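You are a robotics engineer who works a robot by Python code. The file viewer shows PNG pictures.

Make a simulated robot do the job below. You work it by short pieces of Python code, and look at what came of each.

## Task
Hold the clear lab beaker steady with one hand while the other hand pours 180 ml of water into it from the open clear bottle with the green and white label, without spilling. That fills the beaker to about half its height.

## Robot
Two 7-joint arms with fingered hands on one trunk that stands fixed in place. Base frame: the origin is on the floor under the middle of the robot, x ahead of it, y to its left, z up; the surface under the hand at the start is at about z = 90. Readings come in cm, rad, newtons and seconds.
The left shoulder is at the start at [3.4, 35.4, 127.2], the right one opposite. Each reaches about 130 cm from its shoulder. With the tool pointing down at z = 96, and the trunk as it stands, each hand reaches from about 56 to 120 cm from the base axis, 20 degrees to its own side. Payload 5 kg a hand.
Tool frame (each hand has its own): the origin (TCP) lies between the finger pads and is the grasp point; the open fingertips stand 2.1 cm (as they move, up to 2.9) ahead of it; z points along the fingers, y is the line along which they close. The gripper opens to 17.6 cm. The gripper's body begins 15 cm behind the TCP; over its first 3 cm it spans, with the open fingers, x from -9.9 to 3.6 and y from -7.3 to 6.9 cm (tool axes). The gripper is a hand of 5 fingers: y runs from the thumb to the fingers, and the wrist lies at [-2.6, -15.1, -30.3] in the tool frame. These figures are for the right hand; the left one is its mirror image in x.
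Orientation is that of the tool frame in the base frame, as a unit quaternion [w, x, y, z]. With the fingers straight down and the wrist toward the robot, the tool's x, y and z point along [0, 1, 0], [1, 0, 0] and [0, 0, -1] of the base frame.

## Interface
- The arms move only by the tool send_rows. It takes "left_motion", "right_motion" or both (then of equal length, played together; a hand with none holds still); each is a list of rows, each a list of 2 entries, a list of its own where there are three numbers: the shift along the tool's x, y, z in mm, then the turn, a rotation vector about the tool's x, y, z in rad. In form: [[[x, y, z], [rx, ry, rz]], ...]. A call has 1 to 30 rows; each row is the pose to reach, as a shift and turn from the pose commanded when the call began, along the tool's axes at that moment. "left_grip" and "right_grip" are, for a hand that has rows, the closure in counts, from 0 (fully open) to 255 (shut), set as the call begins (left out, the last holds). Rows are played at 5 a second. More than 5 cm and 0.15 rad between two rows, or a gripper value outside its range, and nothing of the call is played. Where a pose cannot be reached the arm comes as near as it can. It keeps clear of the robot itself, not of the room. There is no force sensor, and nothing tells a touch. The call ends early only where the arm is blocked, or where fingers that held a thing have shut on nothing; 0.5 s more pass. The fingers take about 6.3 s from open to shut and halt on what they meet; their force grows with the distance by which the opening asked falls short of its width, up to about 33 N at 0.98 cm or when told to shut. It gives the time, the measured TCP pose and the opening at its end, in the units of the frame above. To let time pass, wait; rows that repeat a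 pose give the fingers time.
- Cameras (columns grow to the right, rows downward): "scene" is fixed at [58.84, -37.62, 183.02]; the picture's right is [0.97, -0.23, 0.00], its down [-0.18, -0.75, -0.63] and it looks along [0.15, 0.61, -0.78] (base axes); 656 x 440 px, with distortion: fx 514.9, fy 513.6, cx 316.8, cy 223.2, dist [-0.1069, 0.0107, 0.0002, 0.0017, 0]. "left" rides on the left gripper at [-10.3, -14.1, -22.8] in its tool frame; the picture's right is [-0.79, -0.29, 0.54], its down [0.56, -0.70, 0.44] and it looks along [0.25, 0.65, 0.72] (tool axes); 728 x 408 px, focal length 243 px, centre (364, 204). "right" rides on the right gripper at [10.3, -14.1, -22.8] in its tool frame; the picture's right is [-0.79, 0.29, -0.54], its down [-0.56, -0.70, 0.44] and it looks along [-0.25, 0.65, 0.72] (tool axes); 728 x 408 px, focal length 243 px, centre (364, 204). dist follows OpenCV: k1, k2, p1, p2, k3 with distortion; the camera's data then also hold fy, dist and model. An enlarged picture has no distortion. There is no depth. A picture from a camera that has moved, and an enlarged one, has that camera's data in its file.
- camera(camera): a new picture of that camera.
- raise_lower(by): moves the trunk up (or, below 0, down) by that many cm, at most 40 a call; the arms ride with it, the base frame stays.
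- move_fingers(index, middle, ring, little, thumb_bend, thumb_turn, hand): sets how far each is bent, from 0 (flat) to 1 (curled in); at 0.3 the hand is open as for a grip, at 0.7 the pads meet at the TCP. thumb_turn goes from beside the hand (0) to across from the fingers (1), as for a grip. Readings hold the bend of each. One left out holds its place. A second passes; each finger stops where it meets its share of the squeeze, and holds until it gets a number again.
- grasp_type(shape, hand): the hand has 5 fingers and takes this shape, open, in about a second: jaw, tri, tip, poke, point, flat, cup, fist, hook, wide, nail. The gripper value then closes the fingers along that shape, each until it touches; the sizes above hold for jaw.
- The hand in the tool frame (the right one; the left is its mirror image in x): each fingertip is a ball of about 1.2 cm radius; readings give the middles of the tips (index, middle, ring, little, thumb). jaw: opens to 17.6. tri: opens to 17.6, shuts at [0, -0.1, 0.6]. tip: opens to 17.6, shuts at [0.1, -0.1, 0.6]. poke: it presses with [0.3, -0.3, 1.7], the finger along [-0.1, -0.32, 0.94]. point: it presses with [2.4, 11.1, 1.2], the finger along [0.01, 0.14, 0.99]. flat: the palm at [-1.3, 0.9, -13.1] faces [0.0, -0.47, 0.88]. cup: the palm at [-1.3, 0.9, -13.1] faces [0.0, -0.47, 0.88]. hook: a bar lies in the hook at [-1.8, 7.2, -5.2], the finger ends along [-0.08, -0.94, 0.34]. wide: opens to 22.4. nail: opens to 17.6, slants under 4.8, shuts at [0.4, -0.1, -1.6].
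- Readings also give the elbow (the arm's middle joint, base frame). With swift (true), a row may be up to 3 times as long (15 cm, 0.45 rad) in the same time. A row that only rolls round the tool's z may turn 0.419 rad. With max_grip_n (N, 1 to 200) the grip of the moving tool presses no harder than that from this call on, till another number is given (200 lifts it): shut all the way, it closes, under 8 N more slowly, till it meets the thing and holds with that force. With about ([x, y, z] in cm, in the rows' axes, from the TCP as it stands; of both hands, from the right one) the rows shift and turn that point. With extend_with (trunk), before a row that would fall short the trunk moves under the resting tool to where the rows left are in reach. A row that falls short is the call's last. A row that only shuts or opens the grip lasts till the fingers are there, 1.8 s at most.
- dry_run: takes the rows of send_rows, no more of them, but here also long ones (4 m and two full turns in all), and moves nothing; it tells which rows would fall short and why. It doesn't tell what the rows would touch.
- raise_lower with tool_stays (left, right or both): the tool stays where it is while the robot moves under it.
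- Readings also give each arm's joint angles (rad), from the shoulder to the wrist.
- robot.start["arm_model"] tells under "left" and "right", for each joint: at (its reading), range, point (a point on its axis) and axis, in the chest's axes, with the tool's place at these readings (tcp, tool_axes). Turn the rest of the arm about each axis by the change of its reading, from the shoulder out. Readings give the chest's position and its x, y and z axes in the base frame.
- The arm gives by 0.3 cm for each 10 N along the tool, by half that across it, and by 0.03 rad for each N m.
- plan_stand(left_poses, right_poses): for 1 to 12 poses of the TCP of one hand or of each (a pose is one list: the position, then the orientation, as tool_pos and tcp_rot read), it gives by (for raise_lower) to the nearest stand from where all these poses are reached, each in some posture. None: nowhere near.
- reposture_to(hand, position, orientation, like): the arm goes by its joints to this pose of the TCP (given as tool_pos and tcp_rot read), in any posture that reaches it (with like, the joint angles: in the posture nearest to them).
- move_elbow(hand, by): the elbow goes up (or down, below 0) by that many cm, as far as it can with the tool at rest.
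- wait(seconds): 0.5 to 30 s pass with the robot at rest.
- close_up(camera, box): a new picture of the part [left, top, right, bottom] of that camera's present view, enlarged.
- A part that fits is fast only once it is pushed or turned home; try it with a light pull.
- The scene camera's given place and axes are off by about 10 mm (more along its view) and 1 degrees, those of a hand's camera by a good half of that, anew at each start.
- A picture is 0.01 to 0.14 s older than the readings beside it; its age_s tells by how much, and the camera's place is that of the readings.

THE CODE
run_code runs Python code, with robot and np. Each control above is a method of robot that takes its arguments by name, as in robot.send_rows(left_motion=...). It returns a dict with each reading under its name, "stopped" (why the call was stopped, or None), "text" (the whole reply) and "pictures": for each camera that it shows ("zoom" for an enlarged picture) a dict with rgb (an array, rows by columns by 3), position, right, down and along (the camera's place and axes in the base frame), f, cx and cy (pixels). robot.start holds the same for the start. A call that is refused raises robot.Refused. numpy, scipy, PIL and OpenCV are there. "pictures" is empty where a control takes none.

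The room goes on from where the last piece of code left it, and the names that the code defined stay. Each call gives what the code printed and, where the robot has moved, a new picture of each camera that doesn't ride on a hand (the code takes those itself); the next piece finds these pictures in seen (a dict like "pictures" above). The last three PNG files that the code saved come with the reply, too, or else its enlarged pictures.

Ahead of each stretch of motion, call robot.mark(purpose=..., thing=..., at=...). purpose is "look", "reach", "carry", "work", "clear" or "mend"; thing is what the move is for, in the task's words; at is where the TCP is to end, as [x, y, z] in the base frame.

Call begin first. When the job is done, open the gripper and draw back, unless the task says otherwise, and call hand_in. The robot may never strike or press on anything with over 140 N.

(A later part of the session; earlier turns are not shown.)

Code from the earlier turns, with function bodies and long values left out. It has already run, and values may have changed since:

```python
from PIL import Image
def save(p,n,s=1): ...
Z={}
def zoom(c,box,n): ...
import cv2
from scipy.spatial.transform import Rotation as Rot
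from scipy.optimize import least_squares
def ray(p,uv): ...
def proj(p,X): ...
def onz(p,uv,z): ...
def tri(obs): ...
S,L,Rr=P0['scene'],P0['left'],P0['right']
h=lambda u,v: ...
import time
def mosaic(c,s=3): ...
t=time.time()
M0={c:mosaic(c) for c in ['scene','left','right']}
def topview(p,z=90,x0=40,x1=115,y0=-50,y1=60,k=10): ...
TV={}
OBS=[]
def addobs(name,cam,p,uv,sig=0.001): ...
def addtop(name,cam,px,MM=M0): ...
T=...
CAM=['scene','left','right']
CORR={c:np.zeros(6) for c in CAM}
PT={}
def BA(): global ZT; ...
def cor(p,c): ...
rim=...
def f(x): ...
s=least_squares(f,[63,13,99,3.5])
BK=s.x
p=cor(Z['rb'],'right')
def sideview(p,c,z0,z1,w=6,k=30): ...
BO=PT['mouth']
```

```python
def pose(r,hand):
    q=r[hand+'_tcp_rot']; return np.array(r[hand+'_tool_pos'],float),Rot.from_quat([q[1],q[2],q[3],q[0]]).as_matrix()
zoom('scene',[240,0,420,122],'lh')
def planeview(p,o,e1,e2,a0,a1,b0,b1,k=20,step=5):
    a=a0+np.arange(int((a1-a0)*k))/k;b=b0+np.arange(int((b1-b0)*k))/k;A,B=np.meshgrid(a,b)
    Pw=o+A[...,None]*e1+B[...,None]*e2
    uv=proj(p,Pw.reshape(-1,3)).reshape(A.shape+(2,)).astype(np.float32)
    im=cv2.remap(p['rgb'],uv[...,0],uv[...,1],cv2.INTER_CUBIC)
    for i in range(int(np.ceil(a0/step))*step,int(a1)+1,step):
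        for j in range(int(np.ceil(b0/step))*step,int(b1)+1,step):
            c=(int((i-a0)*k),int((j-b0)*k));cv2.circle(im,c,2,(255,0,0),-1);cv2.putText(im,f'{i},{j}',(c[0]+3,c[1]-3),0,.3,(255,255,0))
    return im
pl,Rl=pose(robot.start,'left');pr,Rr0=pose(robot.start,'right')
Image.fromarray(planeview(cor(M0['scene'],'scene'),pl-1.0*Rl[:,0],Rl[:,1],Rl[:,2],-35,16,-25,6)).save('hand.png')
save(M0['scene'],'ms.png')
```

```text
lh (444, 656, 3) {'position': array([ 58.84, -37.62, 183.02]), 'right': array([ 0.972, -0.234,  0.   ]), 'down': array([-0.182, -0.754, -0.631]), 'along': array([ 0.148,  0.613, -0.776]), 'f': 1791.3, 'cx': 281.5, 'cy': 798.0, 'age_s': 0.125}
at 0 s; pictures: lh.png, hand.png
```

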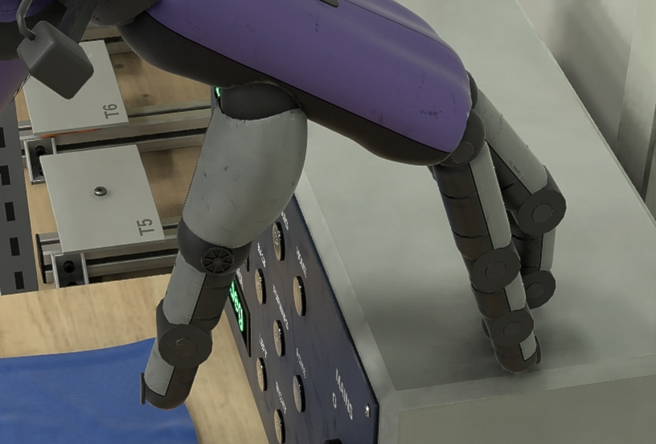

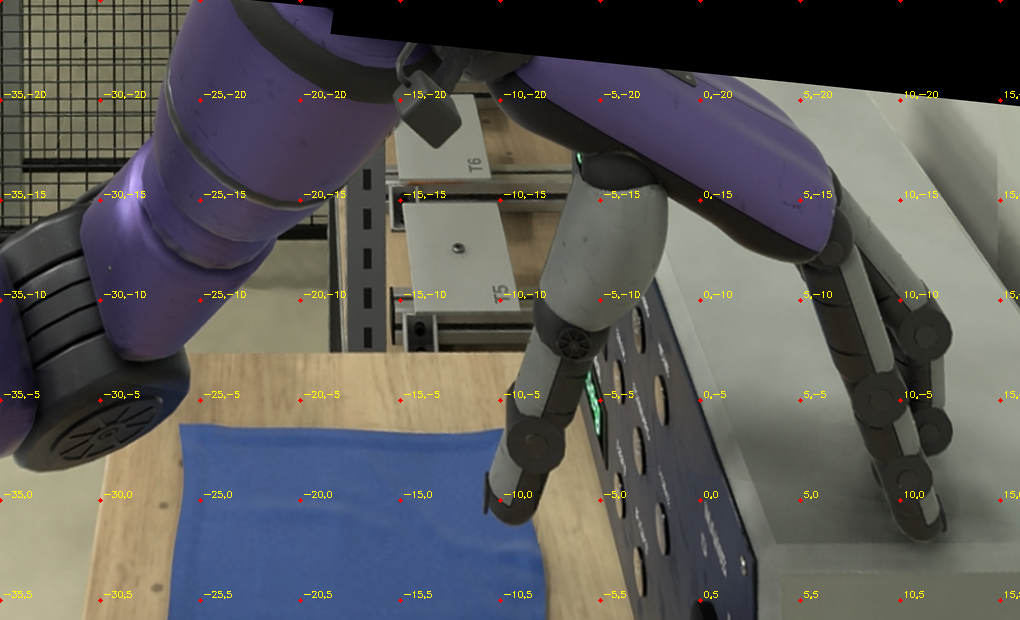

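```python
from scipy.spatial.transform import Slerp
def topray(c,px): 
    X=np.array([115-px[1]/10,60-px[0]/10,90]); return (cor(M0[c],c),proj(M0[c],X)[0])
print('rail',tri([topray('left',(697,320)),topray('right',(660,306))]))
print('dev',tri([topray('left',(293,494)),topray('right',(264,478)),topray('scene',(279,478))]))
CMD={'left':pose(robot.start,'left'),'right':pose(robot.start,'right')}
UP=np.array([0,0,1.]);rad=np.radians
def ori(hand,yaw,pitch):
    f=np.array([np.cos(rad(yaw)),np.sin(rad(yaw)),0]);z=f*np.cos(rad(pitch))-UP*np.sin(rad(pitch));x=f*np.sin(rad(pitch))+UP*np.cos(rad(pitch))
    if hand=='left':x=-x
    return np.stack([x,np.cross(z,x),z],1)
def rows(hand,poses):
    p0,R0=CMD[hand]; return [[(R0.T@(p-p0)*10).tolist(),Rot.from_matrix(R0.T@R).as_rotvec().tolist()] for p,R in poses]
def slerp(A,B,t): return A@Rot.from_rotvec(t*Rot.from_matrix(A.T@B).as_rotvec()).as_matrix()
def ease(n,a=.3):
    t=(np.arange(n)+.5)/n; v=np.minimum(1,np.minimum(t,1-t)/a); v=np.sin(v*np.pi/2); return np.cumsum(v)/v.sum()
def bez(P,t):
    P=[np.array(p,float) for p in P]
    while len(P)>1:P=[a*(1-t)+b*t for a,b in zip(P,P[1:])]
    return P[0]
def steps(hand,poses):
    q=[CMD[hand]]+list(poses);return max(np.linalg.norm(a[0]-b[0]) for a,b in zip(q,q[1:])),max(Rot.from_matrix(a[1].T@b[1]).magnitude() for a,b in zip(q,q[1:]))
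WR={'right':np.array([-2.6,-15.1,-30.3]),'left':np.array([2.6,-15.1,-30.3])}
CM={'right':np.array([10.3,-14.1,-22.8]),'left':np.array([-10.3,-14.1,-22.8])}
LAST=robot.start
def go(left=None,right=None,**kw):
    global LAST
    a={}
    if left is not None:a['left_motion']=rows('left',left)
    if right is not None:a['right_motion']=rows('right',right)
    r=robot.send_rows(**a,**kw);LAST=r
    print('t',r['time'],'stopped',r['stopped'])
    for hnd,ps in(('left',left),('right',right)):
        if ps is not None:
            CMD[hnd]=ps[-1];p,R=pose(r,hnd)
            print(hnd,p,'err',p-ps[-1][0],Rot.from_matrix(R@ps[-1][1].T).as_rotvec(),'w',r[hnd+'_gripper_width'],'elbow',r[hnd+'_elbow'],'q',r[hnd+'_joint angles'])
    if r['stopped']:print(r['text'])
    return r
YAW,PITCH=-4,18
RG=ori('right',YAW,PITCH);fw=np.array([np.cos(rad(YAW)),np.sin(rad(YAW)),0])
PG=np.array([BO[0],BO[1],101.4])+.5*fw
PRE=PG-10*fw+5*UP
path=[(bez([CMD['right'][0],[76,-10,117],PRE],t),slerp(CMD['right'][1],RG,t)) for t in ease(20,.25)]
print(steps('right',path))
for p,R in path[::3]:print(p,p+R@WR['right'],p+R@CM['right'])
print(robot.dry_run(right_motion=rows('right',path+[(PG,RG)]))['text'])
mouthT=RG.T@(BO-PG)
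def pourR(dyaw,phi,al):
    d=np.array([np.cos(rad(dyaw)),np.sin(rad(dyaw)),0]);return Rot.from_rotvec(np.cross(UP,d)*rad(al)).as_matrix()@ori('right',dyaw-90+phi,PITCH)
for dy,phi in[(120,45),(135,45),(105,45)]:
    pp=[]
    for al in[0,45,70,90]:
        R=pourR(dy,phi,al);m=np.array([63.5,12,104+(70-min(al,70))*.25]);pp.append((m-R@mouthT,R))
    print(dy,phi,[(p+R@WR['right'],p+R@CM['right']) for p,R in pp[-1:]])
    print(robot.dry_run(right_motion=rows('right',path+[(PG,RG),(PG+14*UP,RG)]+pp))['text'])
```

```text
rail (array([81.627, -5.965, 94.094]), array([0.032, 0.032]))
dev (array([65.707, 30.903, 94.014]), array([0.043, 0.025, 0.058]))
(np.float64(2.025492724940042), 0.12033745580424776)
[ 64.68  -15.611 122.581] [ 49.21  -18.238 152.691] [ 50.465  -5.296 145.302]
[ 67.61  -14.245 121.068] [ 47.959 -17.227 148.596] [ 52.337  -4.013 143.131]
[ 72.    -12.459 118.589] [ 47.024 -14.112 141.531] [ 55.383  -1.88  139.487]
[ 76.556 -10.91  115.773] [ 47.747  -9.194 133.66 ] [ 58.976   0.531 135.388]
[ 81.261  -9.605 112.627] [ 50.63   -2.919 125.662] [ 63.23    3.102 131.015]
[ 86.095  -8.547 109.167] [ 55.881   4.045 118.19 ] [ 68.18    5.66  126.544]
[ 89.501  -7.96  106.602] [ 60.847   8.851 113.616] [ 71.988   7.315 123.474]
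right hand would fall short: row 15, 16, 17, 18, 19, 20, 21 (row 15: joint 6, 7 at its end (1 is at the shoulder); short by 1.7 cm and 0.105 rad; another posture of the arm reaches the last pose; with extend_with the robot looks for a place from which the rows are in reach)
right fingertips at the last pose, as now bent (base frame): [[99.8, -18.9, 102.4], [99.0, -18.8, 99.5], [97.4, -18.8, 97.0], [93.5, -18.2, 95.4], [100.7, 1.2, 101.4]]
120 45 [(array([ 37.829,  -6.074, 113.914]), array([ 40.275,   6.829, 106.759]))]
right hand would fall short: row 15, 16, 17, 18, 19, 20, 21 (row 15: joint 6, 7 at its end (1 is at the shoulder); short by 1.7 cm and 0.105 rad; another posture of the arm reaches the last pose; with extend_with the robot looks for a place from which the rows are in reach)
right fingertips at the last pose, as now bent (base frame): [[74.8, 8.2, 110.2], [75.7, 5.4, 110.8], [76.1, 2.7, 111.9], [74.3, -0.2, 114.5], [62.6, 0.0, 96.3]]
135 45 [(array([ 43.381, -12.102, 113.914]), array([ 42.405,   0.994, 106.759]))]
right hand would fall short: row 15, 16, 17, 18, 19, 20, 21 (row 15: joint 6, 7 at its end (1 is at the shoulder); short by 1.7 cm and 0.105 rad; another posture of the arm reaches the last pose; with extend_with the robot looks for a place from which the rows are in reach)
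right fingertips at the last pose, as now bent (base frame): [[75.3, 11.3, 110.2], [76.9, 8.8, 110.8], [78.0, 6.3, 111.9], [77.0, 3.1, 114.5], [65.7, 0.2, 96.3]]
105 45 [(array([ 34.026,   1.186, 113.914]), array([ 39.728,  13.016, 106.759]))]
right hand would fall short: row 15, 16, 17, 18, 19, 20, 21 (row 15: joint 6, 7 at its end (1 is at the shoulder); short by 1.7 cm and 0.105 rad; another posture of the arm reaches the last pose; with extend_with the robot looks for a place from which the rows are in reach)
right fingertips at the last pose, as now bent (base frame): [[73.4, 5.4, 110.2], [73.6, 2.4, 110.8], [73.3, -0.3, 111.9], [70.8, -2.6, 114.5], [59.6, 0.6, 96.3]]
at 0 s; pictures: scene
```

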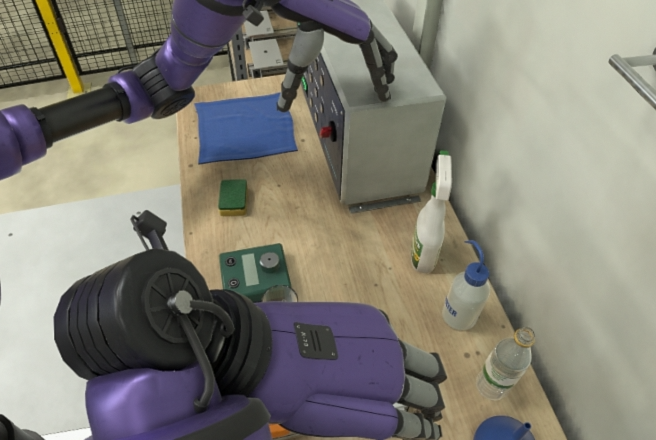

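```python
AM=robot.start['arm_model']
def FK(hand,q,r=None,dz=0):
    r=r or LAST;m=AM[hand];C=np.array(r['chest axes']).T;c=np.array(r['chest position'])+dz*UP
    R=np.eye(3);t=np.zeros(3);J=[]
    for i in range(7):
        pt=np.array(m['point'][i]);ax=np.array(m['axis'][i]);J.append((c+C@(R@pt+t),C@R@ax))
        Ri=Rot.from_rotvec(ax*(q[i]-m['at'][i])).as_matrix();t=t+R@(pt-Ri@pt);R=R@Ri
    return c+C@(R@np.array(m['tcp'])+t),C@R@np.array(m['tool_axes']).T,J
def IK(hand,p,R,q0,ez=None,dz=0,lim=True):
    lo,hi=np.array(AM[hand]['range']).T
    if not lim: lo=lo-5;hi=hi+5
    q0=np.clip(q0,lo+1e-3,hi-1e-3)
    def f(q):
        a,B,J=FK(hand,q,dz=dz);r=[a-p,30*Rot.from_matrix(B@R.T).as_rotvec(),.05*(q-q0)]
        if ez is not None:r.append([.1*(J[3][0][2]-ez)])
        return np.concatenate(r)
    s=least_squares(f,q0,bounds=(lo,hi),max_nfev=60);return s.x,np.linalg.norm(s.fun[:6]),FK(hand,s.x,dz=dz)[2][3][0]
print(FK('right',robot.start['right_joint angles'])[:2],FK('right',robot.start['right_joint angles'])[2][3][0])
for nm,(p,R) in [('pre',(PRE,RG)),('grasp',(PG,RG))]:
  for ez in [105,115,125,135]:
    for q0 in [[1.5,.3,-1,1.5,-1,1.5,0],[1.5,.3,-1,1.5,2,-1.5,2.8]]:
        print(nm,ez,*IK('right',p,R,np.array(q0),ez))
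```

```text
(array([ 62.671, -15.767, 123.737]), array([[ 0.001,  1.   ,  0.016],
       [ 1.   , -0.001, -0.001],
       [-0.001,  0.016, -1.   ]])) [ 47.974 -58.004 130.013]
pre 105 [ 1.726  0.022 -1.981  1.532 -2.494  2.007  0.413] 0.4898978700724448 [ 53.319 -33.031 130.755]
pre 105 [ 0.95  -0.034 -1.034  1.532 -0.675 -2.007  2.615] 0.09821018184743552 [ 43.438 -30.477  97.538]
pre 115 [ 1.734  0.017 -1.99   1.532 -2.481  2.007  0.42 ] 0.2988764434053101 [ 53.282 -32.804 131.114]
pre 115 [ 0.955 -0.031 -1.04   1.531 -0.666 -2.007  2.62 ] 0.23148305406379172 [ 43.586 -30.626  97.714]
pre 125 [ 1.741  0.012 -1.998  1.533 -2.469  2.007  0.428] 0.11685451004441391 [ 53.244 -32.594 131.448]
pre 125 [ 0.96  -0.027 -1.046  1.529 -0.657 -2.007  2.626] 0.3706644728778573 [ 43.742 -30.788  97.902]
pre 135 [ 1.819 -0.029 -2.095  1.533 -2.345  1.947  0.504] 0.00016746002386180465 [ 52.675 -30.706 135.001]
pre 135 [ 0.966 -0.023 -1.052  1.528 -0.647 -2.007  2.633] 0.5168300571338745 [ 43.908 -30.967  98.104]
grasp 105 [ 1.479  0.013 -1.765  1.217 -2.862  1.883  0.148] 0.09127152306497897 [ 52.757 -32.378 119.202]
grasp 105 [ 1.141 -0.008 -1.24   1.22  -0.345 -1.87   2.905] 0.0002492963124741575 [ 48.126 -31.421 105.027]
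grasp 115 [ 1.48   0.014 -1.766  1.219 -2.862  1.883  0.148] 0.027344046340042116 [ 52.767 -32.422 119.243]
grasp 115 [ 1.231  0.015 -1.379  1.22  -0.179 -1.897  3.002] 0.1096120783149683 [ 49.823 -32.465 108.641]
grasp 125 [ 1.61  -0.026 -1.973  1.22  -2.623  1.826  0.289] 0.0001431030566227254 [ 53.227 -30.659 125.006]
grasp 125 [ 1.237  0.016 -1.385  1.22  -0.167 -1.898  3.002] 0.2768013354733153 [ 49.939 -32.495 108.928]
grasp 135 [ 1.841 -0.185 -2.377  1.22  -2.176  1.621  0.513] 0.00022981479821042853 [ 51.495 -23.647 134.992]
grasp 135 [ 1.244  0.016 -1.392  1.219 -0.155 -1.9    3.002] 0.44440855296893994 [ 50.053 -32.524 109.216]
at 0 s; pictures: none, as the robot has not moved
```

```python
def toolpt(p,uv,pt,Rt,x):
    o,d=ray(p,uv);o=Rt.T@(o-pt);d=Rt.T@d;return o+d*(x-o[0])/d[0]
p=cor(Z['lh'],'scene')
for n,uv,x in[('itip',(517,353),-1.1),('ttip',(167,388),0),('iMCP',(462,152),-2.3),('iPIP',(495,271),-2.3),('iDIP',(511,332),-2.2),('mPIP',(541,214),.7),('mDIP',(537,289),.8),('tIP',(184,349),-1.2),('tMP',(217,260),-1.5)]:print(n,toolpt(p,uv,pl,Rl,x))
def fingerpts(w):
    out=[]
    for x,mz,ch in[(1.1,-11.6,[(8.1,-4.3),(9.4,-.6),(10,.6)]),(-1.9,-12.5,[(11,-8),(11.3,-2.8),(10,.65)]),(-4.8,-12.5,[(11.3,-8),(11.3,-3),(10.1,0)]),(-7.5,-13,[(10,-9),(10.5,-5.5),(9.8,-3.2)])]:
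        m=np.array([5.6,mz]);c=np.array(ch)-m;Lf=np.linalg.norm(c[-1]);a=np.arcsin(c[-1,0]/Lf)-np.arcsin((w/2+1.2-5.6)/Lf)
        c=np.vstack([[0,0],c@np.array([[np.cos(a),np.sin(a)],[-np.sin(a),np.cos(a)]])])+m
        for u,v in zip(c,c[1:]):out+=[[x,*(u+(v-u)*t)] for t in np.linspace(0,1,6)]
    return np.array(out)
FP=np.array([[PT['ftip'][0]+r*np.cos(a),PT['ftip'][1]+r*np.sin(a),z] for z in np.linspace(90,102.3,26) for r in[np.interp(z,[90,90.6,97.2,102.3],[5.6,5.6,.95,.6])] for a in np.linspace(0,6.28,24)])
from scipy.spatial.distance import cdist
for pit in[18,25,32]:
    for yaw in[-4,0,5,10,15,20]:
        R=ori('right',yaw,pit);f_=np.array([np.cos(rad(yaw)),np.sin(rad(yaw)),0]);pg=np.array([BO[0],BO[1],101.6])+.5*f_
        pre=pg-5*f_+8*UP
        path=[(bez([CMD['right'][0],[85,-12,122],pre],t),slerp(CMD['right'][1],R,t)) for t in ease(22,.25)]
        tx=robot.dry_run(right_motion=rows('right',path+[((pg+pre)/2,R),(pg,R)]))['text'].split('\n')[0]
        print(pit,yaw,[round(cdist(pg+fingerpts(w)@R.T,FP).min()-1.4,1) for w in(9,8,6.4)],tx[:150])
```

```text
itip [-1.1   10.833  0.644]
ttip [ 0.    -9.189  0.619]
iMCP [ -2.3     6.096 -13.147]
iPIP [-2.3    8.53  -5.881]
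iDIP [-2.2    9.891 -1.704]
mPIP [ 0.7   11.935 -6.996]
mDIP [ 0.8   12.309 -2.114]
tIP [-1.2   -8.312 -2.722]
tMP [-1.5   -6.412 -8.172]
18 -4 [np.float64(1.4), np.float64(1.7), np.float64(2.2)] right hand would fall short: row 18, 19, 20, 21, 22 (row 18: joint 6, 7 at its end (1 is at the shoulder); short by 0.5 cm and 0.035 rad; another post
18 0 [np.float64(1.1), np.float64(1.5), np.float64(1.9)] every row is in reach
18 5 [np.float64(0.7), np.float64(1.0), np.float64(1.4)] every row is in reach
18 10 [np.float64(0.2), np.float64(0.4), np.float64(0.7)] every row is in reach
18 15 [np.float64(-0.5), np.float64(-0.3), np.float64(0.0)] every row is in reach
18 20 [np.float64(-1.2), np.float64(-1.0), np.float64(-0.8)] every row is in reach
25 -4 [np.float64(1.6), np.float64(1.9), np.float64(2.4)] right hand would fall short: row 19, 20, 21, 22 (row 19: joint 6, 7 at its end (1 is at the shoulder); short by 1.0 cm and 0.07 rad; another posture o
25 0 [np.float64(1.3), np.float64(1.5), np.float64(2.0)] right hand would fall short: row 21, 22 (row 21: joint 6, 7 at its end (1 is at the shoulder); short by 0.6 cm and 0.052 rad; another posture of the a
25 5 [np.float64(0.8), np.float64(1.0), np.float64(1.4)] every row is in reach
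25 10 [np.float64(0.2), np.float64(0.4), np.float64(0.8)] every row is in reach
25 15 [np.float64(-0.4), np.float64(-0.2), np.float64(0.0)] every row is in reach
25 20 [np.float64(-1.1), np.float64(-0.9), np.float64(-0.6)] every row is in reach
32 -4 [np.float64(1.6), np.float64(1.9), np.float64(2.4)] right hand would fall short: row 20, 21, 22 (row 20: joint 6, 7 at its end (1 is at the shoulder); short by 0.9 cm and 0.052 rad; another posture of t
32 0 [np.float64(1.3), np.float64(1.6), np.float64(2.0)] every row is in reach
32 5 [np.float64(0.8), np.float64(1.0), np.float64(1.4)] every row is in reach
32 10 [np.float64(0.3), np.float64(0.5), np.float64(0.8)] every row is in reach
32 15 [np.float64(-0.2), np.float64(-0.0), np.float64(0.3)] every row is in reach
32 20 [np.float64(-1.0), np.float64(-0.8), np.float64(-0.4)] every row is in reach
at 0 s; pictures: scene
```

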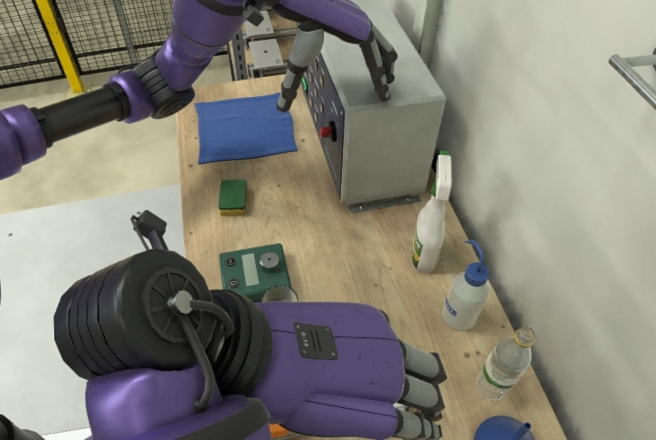

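```python
for hnd in AM:
    pass
OFF=np.array([0,1.75,1.08])
_FK=FK
def FK(hand,q,r=None,dz=0):
    a,B,J=_FK(hand,q,r,dz);return a+B@OFF,B,J
YAW,PITCH=0,18
RG=ori('right',YAW,PITCH);fw=np.array([1.,0,0])
PG=np.array([BO[0],BO[1],101.5])+.5*fw
PRE=PG-7*fw+6*UP+np.array([0,.5,0])
path=[(bez([CMD['right'][0],[86,-12,122],PRE],t),slerp(CMD['right'][1],RG,t)) for t in ease(20,.25)]
print(steps('right',path))
print(robot.dry_run(right_motion=rows('right',path+[(PG,RG)]))['text'])
mouthT=RG.T@(BO-PG)
for dy,phi in[(120,45),(135,45),(135,37),(150,45)]:
    pp=[]
    for al in[0,45,70,90]:
        R=pourR(dy,phi,al);d=np.array([np.cos(rad(dy)),np.sin(rad(dy)),0]);m=np.array([62.7,13.3,104+(70-min(al,70))*.25])-d*(1.3+(70-min(al,70))*.15);pp.append((m-R@mouthT,R))
    print(dy,phi)
    print(robot.dry_run(right_motion=rows('right',path+[(PG,RG),(PG+10*UP-2*fw,RG)]+pp))['text'].split('\n')[0])
    q=np.array([1.141,-0.008,-1.24,1.22,-0.345,-1.87,2.905])
    for p,R in pp:
        q,e,el=IK('right',p,R,q,108);print('  ',q,round(e,2),el)
for yaw,pit in[(-90,45),(-75,45),(-90,40)]:
    RL=ori('left',yaw,pit);PL=np.array([62.7,13.3,96.5]);pre=PL-10*RL[:,2]
    lp=[(bez([CMD['left'][0],[64,32,120],pre],t),slerp(CMD['left'][1],RL,t)) for t in ease(16,.25)]
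    print(yaw,pit,steps('left',lp),robot.dry_run(left_motion=rows('left',lp+[(PL,RL)]))['text'])
    print(IK('left',PL,RL,np.array(AM['left']['at'])))
```

```text
(np.float64(2.3727644362497826), 0.11734421247040681)
every row is in reach
right fingertips at the last pose, as now bent (base frame): [[100.5, -18.8, 102.5], [99.6, -18.8, 99.6], [98.1, -18.9, 97.1], [94.2, -18.6, 95.5], [100.0, 1.3, 101.5]]
120 45
every row is in reach
   [ 1.084  0.73  -1.199  2.346  0.206 -0.996  2.439] 0.0 [ 37.945 -66.059 108.002]
   [ 1.151  0.601 -1.409  2.346 -0.042 -1.319  1.869] 0.0 [ 42.153 -60.553 108.002]
   [ 1.196  0.467 -1.564  2.314 -0.212 -1.521  1.562] 0.0 [ 45.479 -54.504 108.001]
   [ 1.208  0.393 -1.558  2.313 -0.283 -1.631  1.207] 0.0 [ 46.884 -51.067 108.002]
135 45
every row is in reach
   [ 1.067  0.745 -1.103  2.145  0.638 -0.628  1.998] 0.0 [ 37.322 -66.747 108.007]
   [ 1.11   0.69  -1.288  2.22   0.166 -0.868  1.646] 0.0 [ 39.387 -64.358 108.   ]
   [ 1.152  0.611 -1.451  2.256 -0.109 -1.052  1.442] 0.0 [ 41.875 -60.973 108.   ]
   [ 1.167  0.559 -1.458  2.286 -0.197 -1.168  1.139] 0.0 [ 43.309 -58.684 108.002]
135 37
every row is in reach
   [ 1.083  0.722 -1.154  2.226  0.37  -0.799  2.271] 0.0 [ 38.19  -65.783 108.004]
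   [ 1.126  0.675 -1.409  2.25  -0.124 -0.965  1.896] 0.0 [ 39.905 -63.704 108.   ]
   [ 1.164  0.606 -1.578  2.249 -0.382 -1.098  1.66 ] 0.0 [ 42.02  -60.755 108.   ]
   [ 1.171  0.582 -1.572  2.269 -0.457 -1.139  1.339] 0.0 [ 42.701 -59.692 108.002]
150 45
every row is in reach
   [ 1.098  0.666 -1.06   1.89   1.401 -0.528  1.2  ] 0.0 [ 39.951 -63.638 107.991]
   [ 1.105  0.681 -1.208  2.026  0.633 -0.526  1.16 ] 0.0 [ 39.612 -64.073 107.995]
   [ 1.124  0.666 -1.346  2.119  0.134 -0.617  1.195] 0.0 [ 40.173 -63.353 107.996]
   [ 1.132  0.644 -1.35   2.176 -0.021 -0.711  0.985] 0.0 [ 40.864 -62.428 108.001]
-90 45 (np.float64(2.7797313482209374), 0.05994392291368963) every row is in reach
left fingertips at the last pose, as now bent (base frame): [[72.6, 12.1, 96.8], [72.6, 14.2, 94.6], [72.7, 16.7, 93.1], [72.4, 20.9, 93.4], [52.5, 13.0, 96.2]]
(array([ 0.308,  0.363, -0.145,  2.355,  0.782, -1.5  ,  0.924]), np.float64(0.0005295968313232596), array([18.669, 52.721, 82.767]))
-75 45 (np.float64(2.8503582163506915), 0.06302394975682606) every row is in reach
left fingertips at the last pose, as now bent (base frame): [[72.6, 14.8, 96.8], [72.0, 16.8, 94.6], [71.5, 19.2, 93.1], [70.1, 23.2, 93.4], [52.9, 10.4, 96.2]]
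(array([ 0.258,  0.297, -0.242,  2.478,  0.431, -1.566,  1.148]), np.float64(0.00021001542525724457), array([16.625, 49.255, 80.944]))
-90 40 (np.float64(2.7978944624353934), 0.06659236512163001) every row is in reach
left fingertips at the last pose, as now bent (base frame): [[72.6, 12.2, 96.9], [72.6, 14.0, 94.6], [72.7, 16.4, 92.8], [72.4, 20.6, 92.8], [52.5, 13.0, 96.2]]
(array([ 0.245,  0.275, -0.055,  2.339,  0.82 , -1.484,  0.844]), np.float64(0.00017686424102630497), array([16.108, 48.839, 80.679]))
at 0 s; pictures: scene
```

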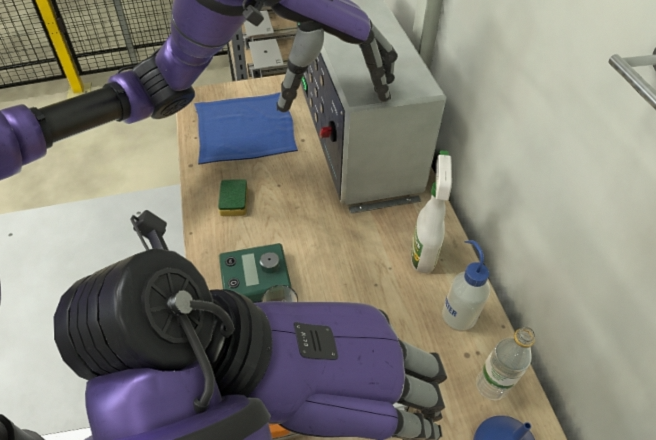

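```python
robot.mark(purpose='reach',thing='open clear bottle with the green and white label',at=PG.tolist())
r=go(right=path,right_grip=125)
print(r['right_fingertips'],r['chest position'])
print(FK('right',r['right_joint angles'])[0])
P1={c:robot.camera(camera=c)['pictures'][c] for c in CAM}
save(P1['right'],'right.png',2);save(P1['left'],'left.png',2)
```

```text
t 5.2 stopped None
right [ 92.56  -8.31 107.54] err [-0.181 -0.227  0.04 ] [-0.     0.002 -0.003] w 8.92 elbow [46.94, -34.48, 102.08] q [1.072, 0.054, -1.143, 1.583, -0.476, -2.025, 2.691]
[[1.01, 5.71, 0.67], [-1.95, 5.71, 0.72], [-4.87, 5.85, 0.0], [-7.43, 6.19, -2.05], [0.09, -5.94, 0.57]] [3.26, 0.11, 127.19]
[ 92.03   -9.81  108.652]
at 5 s; pictures: scene, right.png, left.png
```

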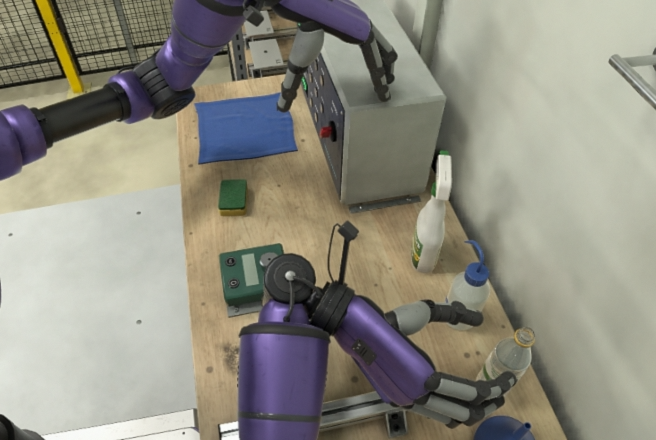

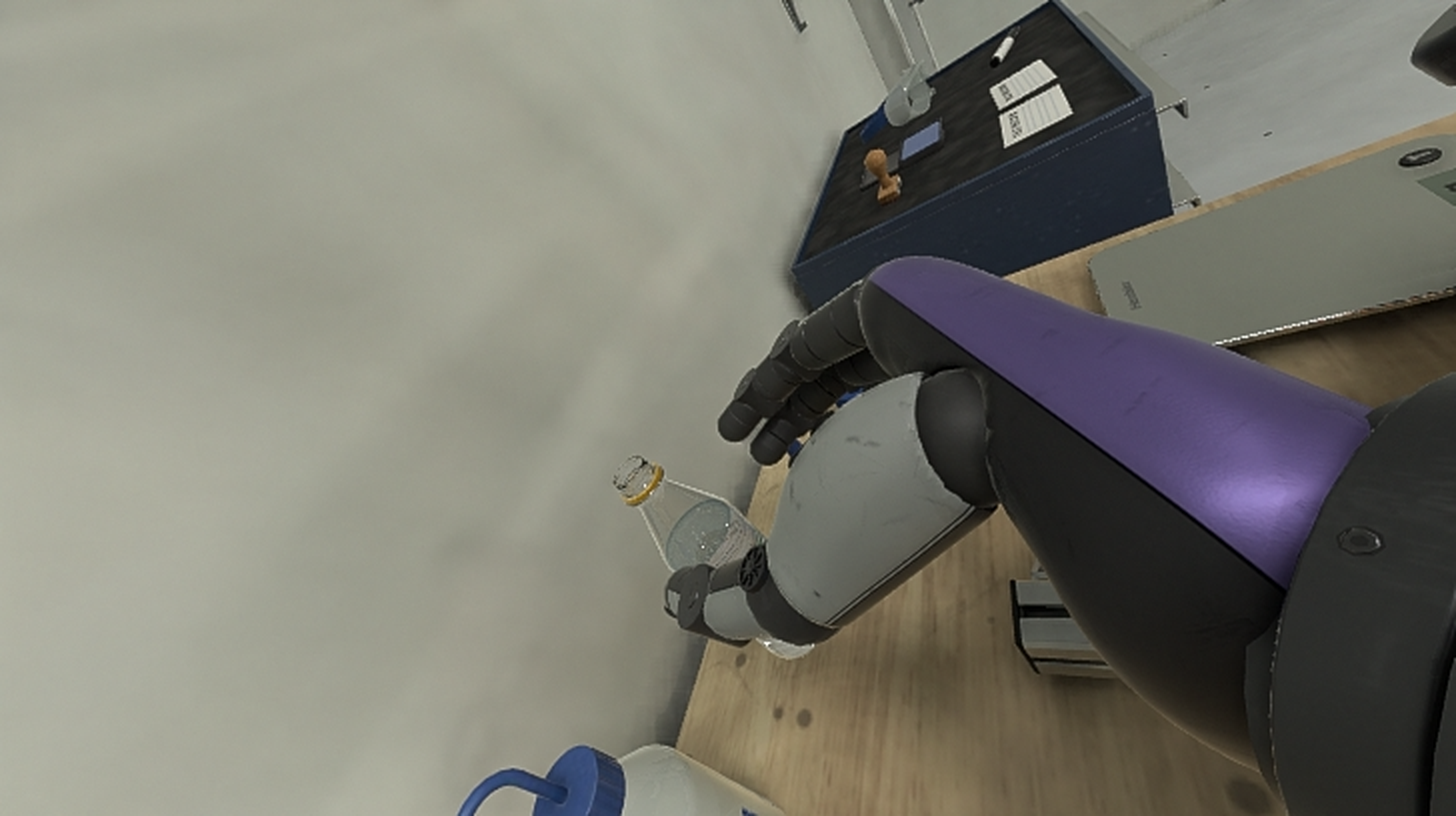

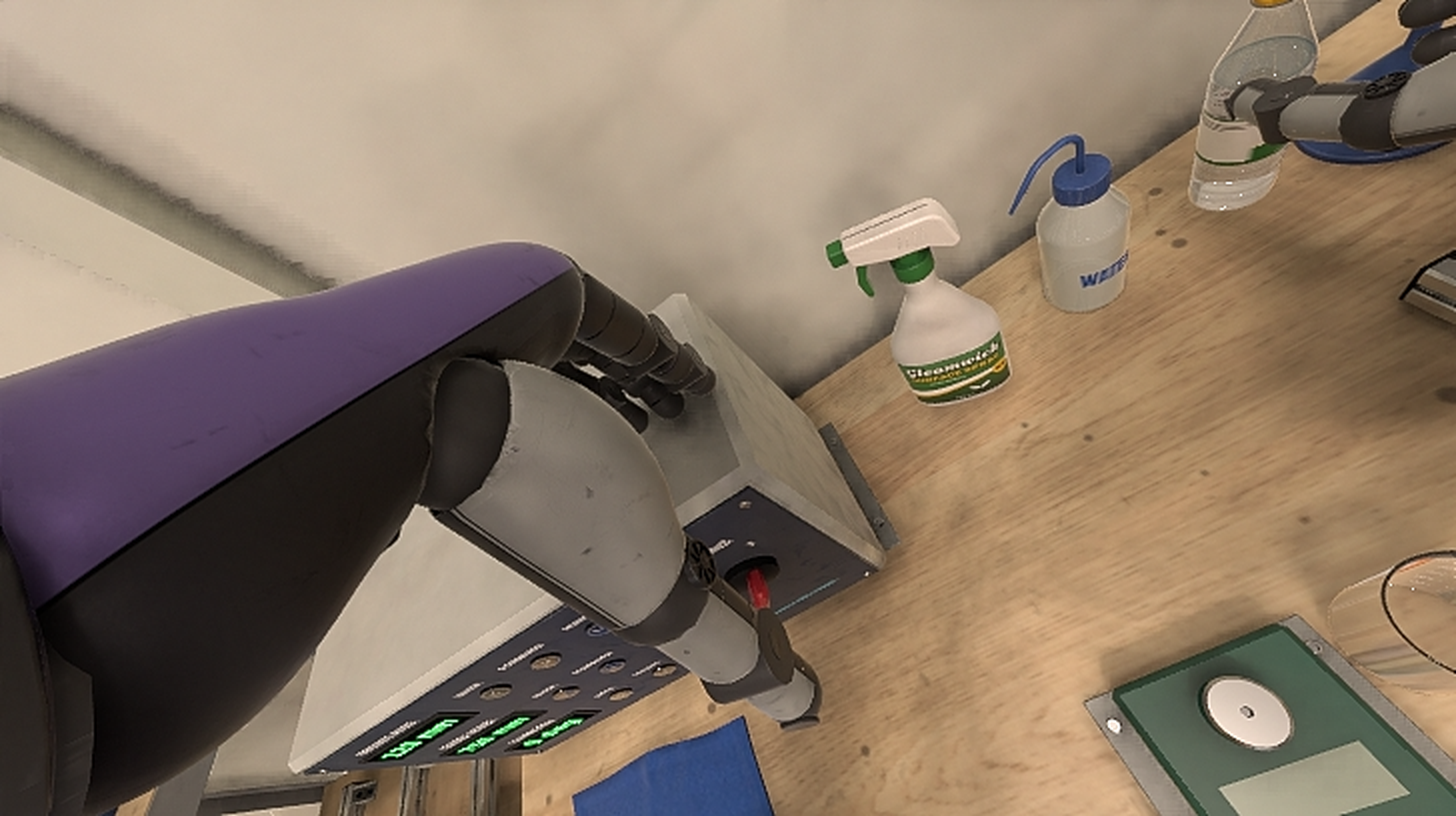

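```python
zoom('right',[280,190,440,280],'r1a');zoom('right',[330,300,450,370],'r1b');zoom('scene',[400,290,580,440],'s1')
pr1,Rr1=pose(r,'right');tips=pr1+np.array(r['right_fingertips'])@Rr1.T
for n,c in[('r1a','right'),('r1b','right'),('s1','scene')]:
    p=cor(Z[n],c);im=p['rgb'].copy()
    for X in list(tips)+[PT[k] for k in['mouth','k1','k2','k3','ftip']]:
        u=proj(p,X)[0];cv2.circle(im,(int(round(u[0])),int(round(u[1]))),2,(255,0,0),-1)
    for X in tips:
        u=proj(p,X)[0];cv2.circle(im,(int(u[0]),int(u[1])),int(1.2*p['f']/((X-p['position'])@p['along'])),(255,0,0),1)
    Image.fromarray(im).save(n+'.png')
```

```text
r1a (408, 728, 3) {'position': array([ 74.27,   5.95, 124.51]), 'right': array([-0.762, -0.285, -0.581]), 'down': array([ 0.247,  0.702, -0.668]), 'along': array([ 0.598, -0.653, -0.465]), 'f': 1099.6, 'cx': 382.1, 'cy': 63.5, 'age_s': 0.112}
r1b (408, 728, 3) {'position': array([ 74.27,   5.95, 124.51]), 'right': array([-0.762, -0.285, -0.581]), 'down': array([ 0.247,  0.702, -0.668]), 'along': array([ 0.598, -0.653, -0.465]), 'f': 1413.8, 'cx': 212.5, 'cy': -559.5, 'age_s': 0.112}
s1 (444, 656, 3) {'position': array([ 58.84, -37.62, 183.02]), 'right': array([ 0.972, -0.234,  0.   ]), 'down': array([-0.182, -0.754, -0.631]), 'along': array([ 0.148,  0.613, -0.776]), 'f': 1420.2, 'cx': -167.6, 'cy': -185.4, 'age_s': 0.127}
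at 5 s; pictures: r1a.png, r1b.png, s1.png
```

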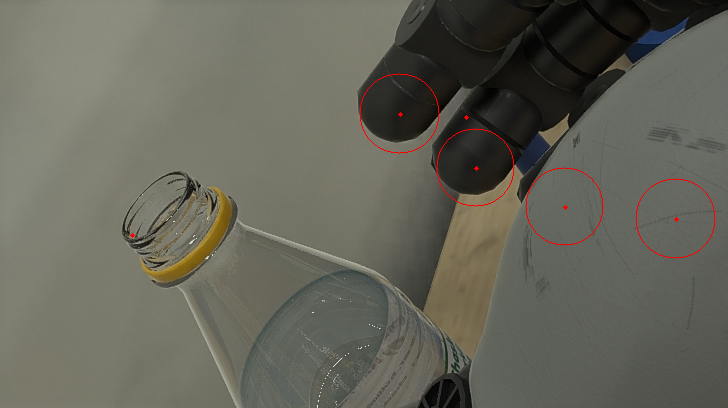

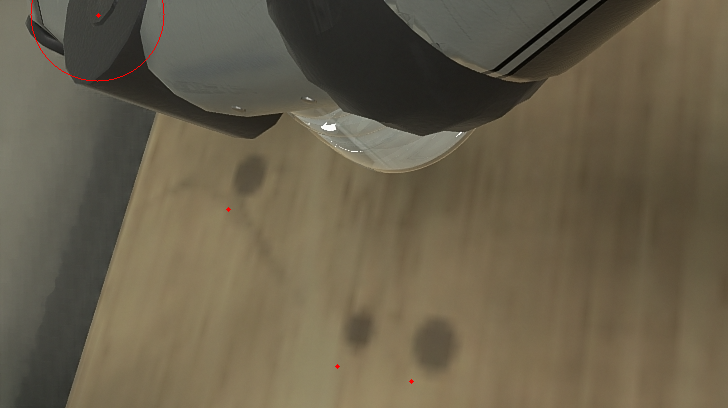

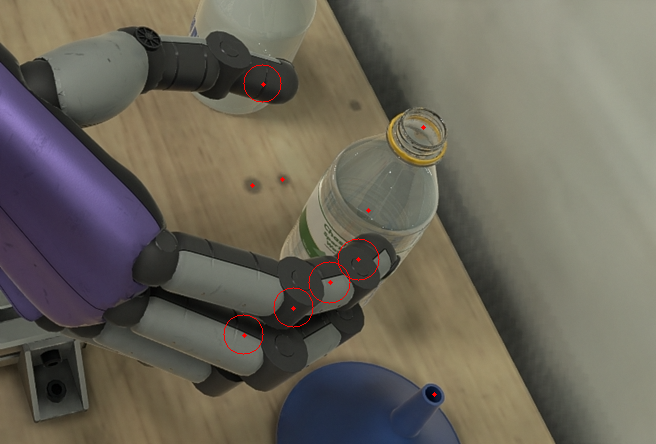

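```python
FIX={}
addobs('mouth','right',Z['r1a'],(158,206));addobs('k1','right',Z['r1b'],(435,344));addobs('k2','right',Z['r1b'],(359,329));addobs('k3','right',Z['r1b'],(249,175))
FIX['ri1']=tips[0];FIX['rm1']=tips[1];FIX['rt1']=tips[4]
addobs('ri1','right',Z['r1a'],(397,102),.002);addobs('rm1','right',Z['r1a'],(471,155),.002)
addobs('ri1','scene',Z['s1'],(374,252),.002);addobs('rt1','scene',Z['s1'],(279,78),.002)
lt=pl+np.array(robot.start['left_fingertips'])@Rl.T
FIX['li0']=lt[0];FIX['lt0']=lt[4];addobs('li0','scene',Z['lh'],(517,353),.002);addobs('lt0','scene',Z['lh'],(167,388),.002)
def BA(show=True):
    global ZT
    names=sorted(set(o[0] for o in OBS)); x0=[np.zeros(18),[90]]
    for n in names:
        A=np.eye(3)*1e-6;b=np.zeros(3)
        for o in OBS:
            if o[0]==n: d=o[3]@o[4];M=np.eye(3)-np.outer(d,d);A+=M;b+=M@o[2]
        x0.append(FIX[n] if n in FIX else np.linalg.solve(A,b))
    x0=np.concatenate(x0)
    def res(x):
        r=[];X={n:x[19+3*i:22+3*i] for i,n in enumerate(names)}
        for n,c,o,Rm,d,s in OBS:
            k=x[6*CAM.index(c):][:6]; v=(Rm@Rot.from_rotvec(k[3:]).as_matrix()).T@(X[n]-o-Rm@k[:3]); r.append((v/np.linalg.norm(v)-d)/s)
        for i,c in enumerate(CAM):
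            f=1 if c=='scene' else .55
            r.append(x[6*i:6*i+6]/(f*np.array([.6,.6,1.0,.011,.011,.011])))
        r.append([(x[18]-90)/.4]); r.append([(X[n][2]-x[18])/.02 for n in names if n[0]=='k'])
        for n in FIX:r.append((X[n]-FIX[n])/.12)
        return np.concatenate(r)
    s=least_squares(res,x0,loss='soft_l1',f_scale=2); x=s.x; r=res(x)
    C=np.linalg.inv(s.jac.T@s.jac)
    for i,c in enumerate(CAM): CORR[c]=x[6*i:6*i+6]; print(c,CORR[c])
    ZT=x[18]; print('table',ZT,np.sqrt(C[18,18]))
    for i,n in enumerate(names):
        PT[n]=x[19+3*i:22+3*i]
        if show:print(n,PT[n],np.sqrt(np.diag(C))[19+3*i:22+3*i],[round(float(np.linalg.norm(r[3*j:3*j+3])),1) for j,o in enumerate(OBS) if o[0]==n],PT[n]-FIX[n] if n in FIX else '')
BA()
```

```text
scene [-0.878 -0.259 -1.317  0.008 -0.013 -0.012]
left [ 0.243  0.313  0.161 -0.007  0.006  0.002]
right [-0.061  0.178 -1.009 -0.01  -0.001 -0.004]
table 90.14482247064467 0.2299695191131454
ftip [ 95.995 -20.281 102.48 ] [0.2   0.104 0.231] [0.9, 0.6] 
hex [61.57  25.035 97.037] [0.152 0.18  0.225] [0.3, 0.1, 0.0] 
k1 [96.067 -1.693 90.144] [0.152 0.089 0.231] [0.3, 0.4, 0.5, 0.2] 
k2 [98.355 -1.734 90.143] [0.162 0.089 0.231] [0.4, 0.4, 0.6, 0.4] 
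k3 [103.226  -5.202  90.145] [0.182 0.091 0.231] [0.1, 0.7, 0.4] 
kA [87.495 21.642 90.147] [0.17  0.152 0.231] [0.6, 0.6, 0.6] 
kB [83.213 18.205 90.143] [0.155 0.142 0.231] [0.4, 0.4, 0.5] 
kC [75.888 13.716 90.146] [0.14  0.136 0.231] [0.3, 0.3] 
kD [69.928 11.582 90.144] [0.135 0.136 0.231] [0.4, 0.4] 
kE [67.763 52.091 90.145] [0.211 0.284 0.231] [0.6, 0.3] 
kF [105.745   2.577  90.147] [0.218 0.121 0.231] [1.5, 1.1] 
li0 [ 89.098  41.576 121.82 ] [0.111 0.116 0.114] [0.3] [ 0.009 -0.015 -0.015]
lt0 [ 68.996  42.686 121.979] [0.112 0.117 0.115] [0.7] [ 0.037 -0.024 -0.025]
mouth [ 98.283  -8.678 111.251] [0.136 0.084 0.127] [0.3, 1.0, 0.6] 
nozzle [ 98.07   13.633 107.103] [0.274 0.168 0.29 ] [0.2, 0.1, 0.0] 
pc [64.948 17.059 90.53 ] [0.148 0.156 0.263] [0.1, 0.1] 
ri1 [ 93.565 -13.947 108.304] [0.091 0.087 0.092] [0.3, 0.6] [0.07  0.075 0.01 ]
rm1 [ 92.694 -13.965 105.475] [0.094 0.098 0.093] [0.4] [0.072 0.056 0.01 ]
rt1 [ 93.207  -2.352 107.482] [0.112 0.109 0.118] [1.0] [0.061 0.02  0.037]
s1 [98.02  39.974 90.786] [0.247 0.228 0.313] [0.2, 0.5, 0.5] 
s2 [86.041 39.995 90.738] [0.205 0.226 0.298] [0.6, 0.2, 0.2]
at 5 s; pictures: none, as the robot has not moved
```

```python
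BO=PT['mouth'].copy()
PG=np.array([BO[0]+1.2,BO[1]-.1,101.5])
PG1=PG+np.array([0,.35,0])
path=[(bez([CMD['right'][0],[97.5,-8.3,104.8],PG1],t),RG) for t in ease(8,.4)]
print(robot.dry_run(right_motion=rows('right',path))['text'])
r=go(right=path)
zoom('scene',[410,300,590,440],'s2');zoom('right',[260,130,480,330],'r2');zoom('left',[528,0,728,130],'l2')
```

```text
every row is in reach
right fingertips at the last pose, as now bent (base frame): [[100.3, -14.4, 102.4], [99.4, -14.4, 99.6], [97.8, -14.5, 97.1], [95.0, -14.9, 95.3], [99.8, -2.8, 101.5]]
t 7.2 stopped None
right [ 99.06  -8.4  102.65] err [-0.423  0.028  1.15 ] [ 0.007 -0.01   0.   ] w 8.92 elbow [44.65, -31.17, 98.99] q [0.986, -0.016, -1.026, 1.365, -0.595, -1.798, 2.71]
s2 (444, 656, 3) {'position': array([ 58.84, -37.62, 183.02]), 'right': array([ 0.972, -0.234,  0.   ]), 'down': array([-0.182, -0.754, -0.631]), 'along': array([ 0.148,  0.613, -0.776]), 'f': 1511.4, 'cx': -230.6, 'cy': -227.4, 'age_s': 0.131}
r2 (408, 728, 3) {'position': array([ 80.47,   5.58, 119.51]), 'right': array([-0.752, -0.283, -0.595]), 'down': array([ 0.255,  0.707, -0.66 ]), 'along': array([ 0.608, -0.648, -0.459]), 'f': 494.8, 'cx': 351.8, 'cy': 151.0, 'age_s': 0.116}
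l2 (408, 728, 3) {'position': array([ 64.81,  32.45, 145.36]), 'right': array([-0.287, -0.789, -0.543]), 'down': array([-0.702,  0.559, -0.441]), 'along': array([ 0.652,  0.255, -0.714]), 'f': 761.3, 'cx': -414.4, 'cy': 640.2, 'age_s': 0.11}
at 7 s; pictures: scene, s2.png, r2.png, l2.png
```

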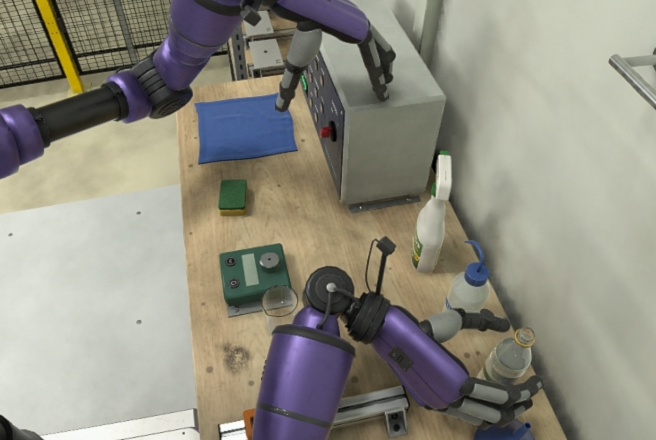

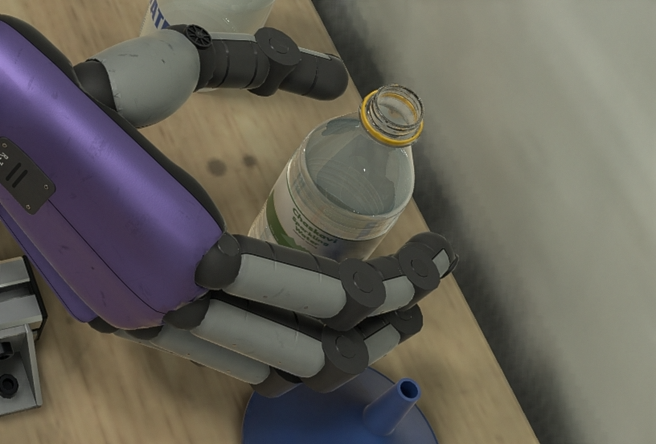

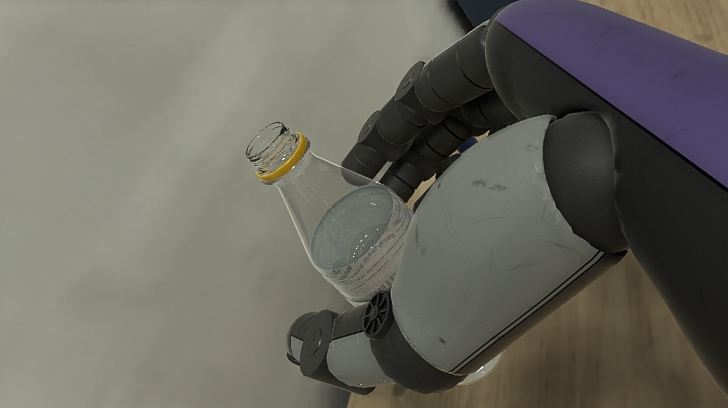

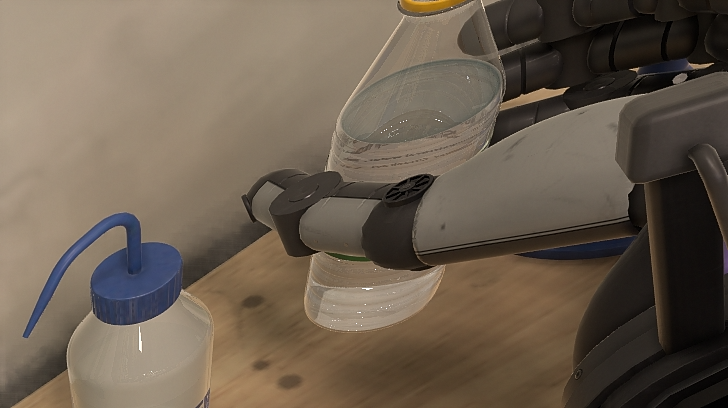

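```python
print(r['text'])
rr=robot.camera(camera='right');print(rr['text']);save(rr['pictures']['right'],'right.png',2)
rr=robot.camera(camera='left');save(rr['pictures']['left'],'left.png',2)
zoom('scene',[170,260,430,440],'s2b')
```

```text
time: 7.2
left_tool_pos: [78.76, 42.73, 122.34]
left_tcp_rot: [-0.001, 0.707, 0.707, 0.001]
left_gripper_width: 17.53
left_shape: jaw
left_bend: [0.3, 0.3, 0.3, 0.3, 0.3, 0.97]
left_fingertips: [[-1.12, 9.98, 0.54], [1.89, 10.02, 0.7], [4.77, 10.19, -0.07], [7.56, 9.78, -3.25], [0.0, -10.15, 0.4]]
left_joint angles: [1.265, 0.651, -0.414, 1.819, 0.857, -2.016, 0.531]
left_elbow: [42.19, 64.63, 116.14]
right_tool_pos: [99.06, -8.4, 102.65]
right_tcp_rot: [-0.003, 0.806, -0.002, 0.592]
right_gripper_width: 8.92
right_shape: jaw
right_bend: [0.5, 0.5, 0.5, 0.5, 0.5, 1.0]
right_fingertips: [[1.01, 5.71, 0.67], [-1.95, 5.71, 0.72], [-4.87, 5.85, 0.0], [-7.43, 6.19, -2.05], [0.09, -5.94, 0.57]]
right_joint angles: [0.986, -0.016, -1.026, 1.365, -0.595, -1.798, 2.71]
right_elbow: [44.65, -31.17, 98.99]
right joints allow a turn about the tool's z of: [0.873, -3.665]
trunk travel left (down, up): [-43.1, 37.0]
chest position: [2.81, 0.01, 127.37]
chest axes: [[0.9978, 0.0, -0.0659], [0.0, 1.0, 0.0001], [0.0659, -0.0001, 0.9978]]
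taken
s2b (444, 656, 3) {'position': array([ 58.84, -37.62, 183.02]), 'right': array([ 0.972, -0.234,  0.   ]), 'down': array([-0.182, -0.754, -0.631]), 'along': array([ 0.148,  0.613, -0.776]), 'f': 1221.7, 'cx': 370.3, 'cy': -87.7, 'age_s': 0.131}
at 7 s; pictures: right.png, left.png, s2b.png
```

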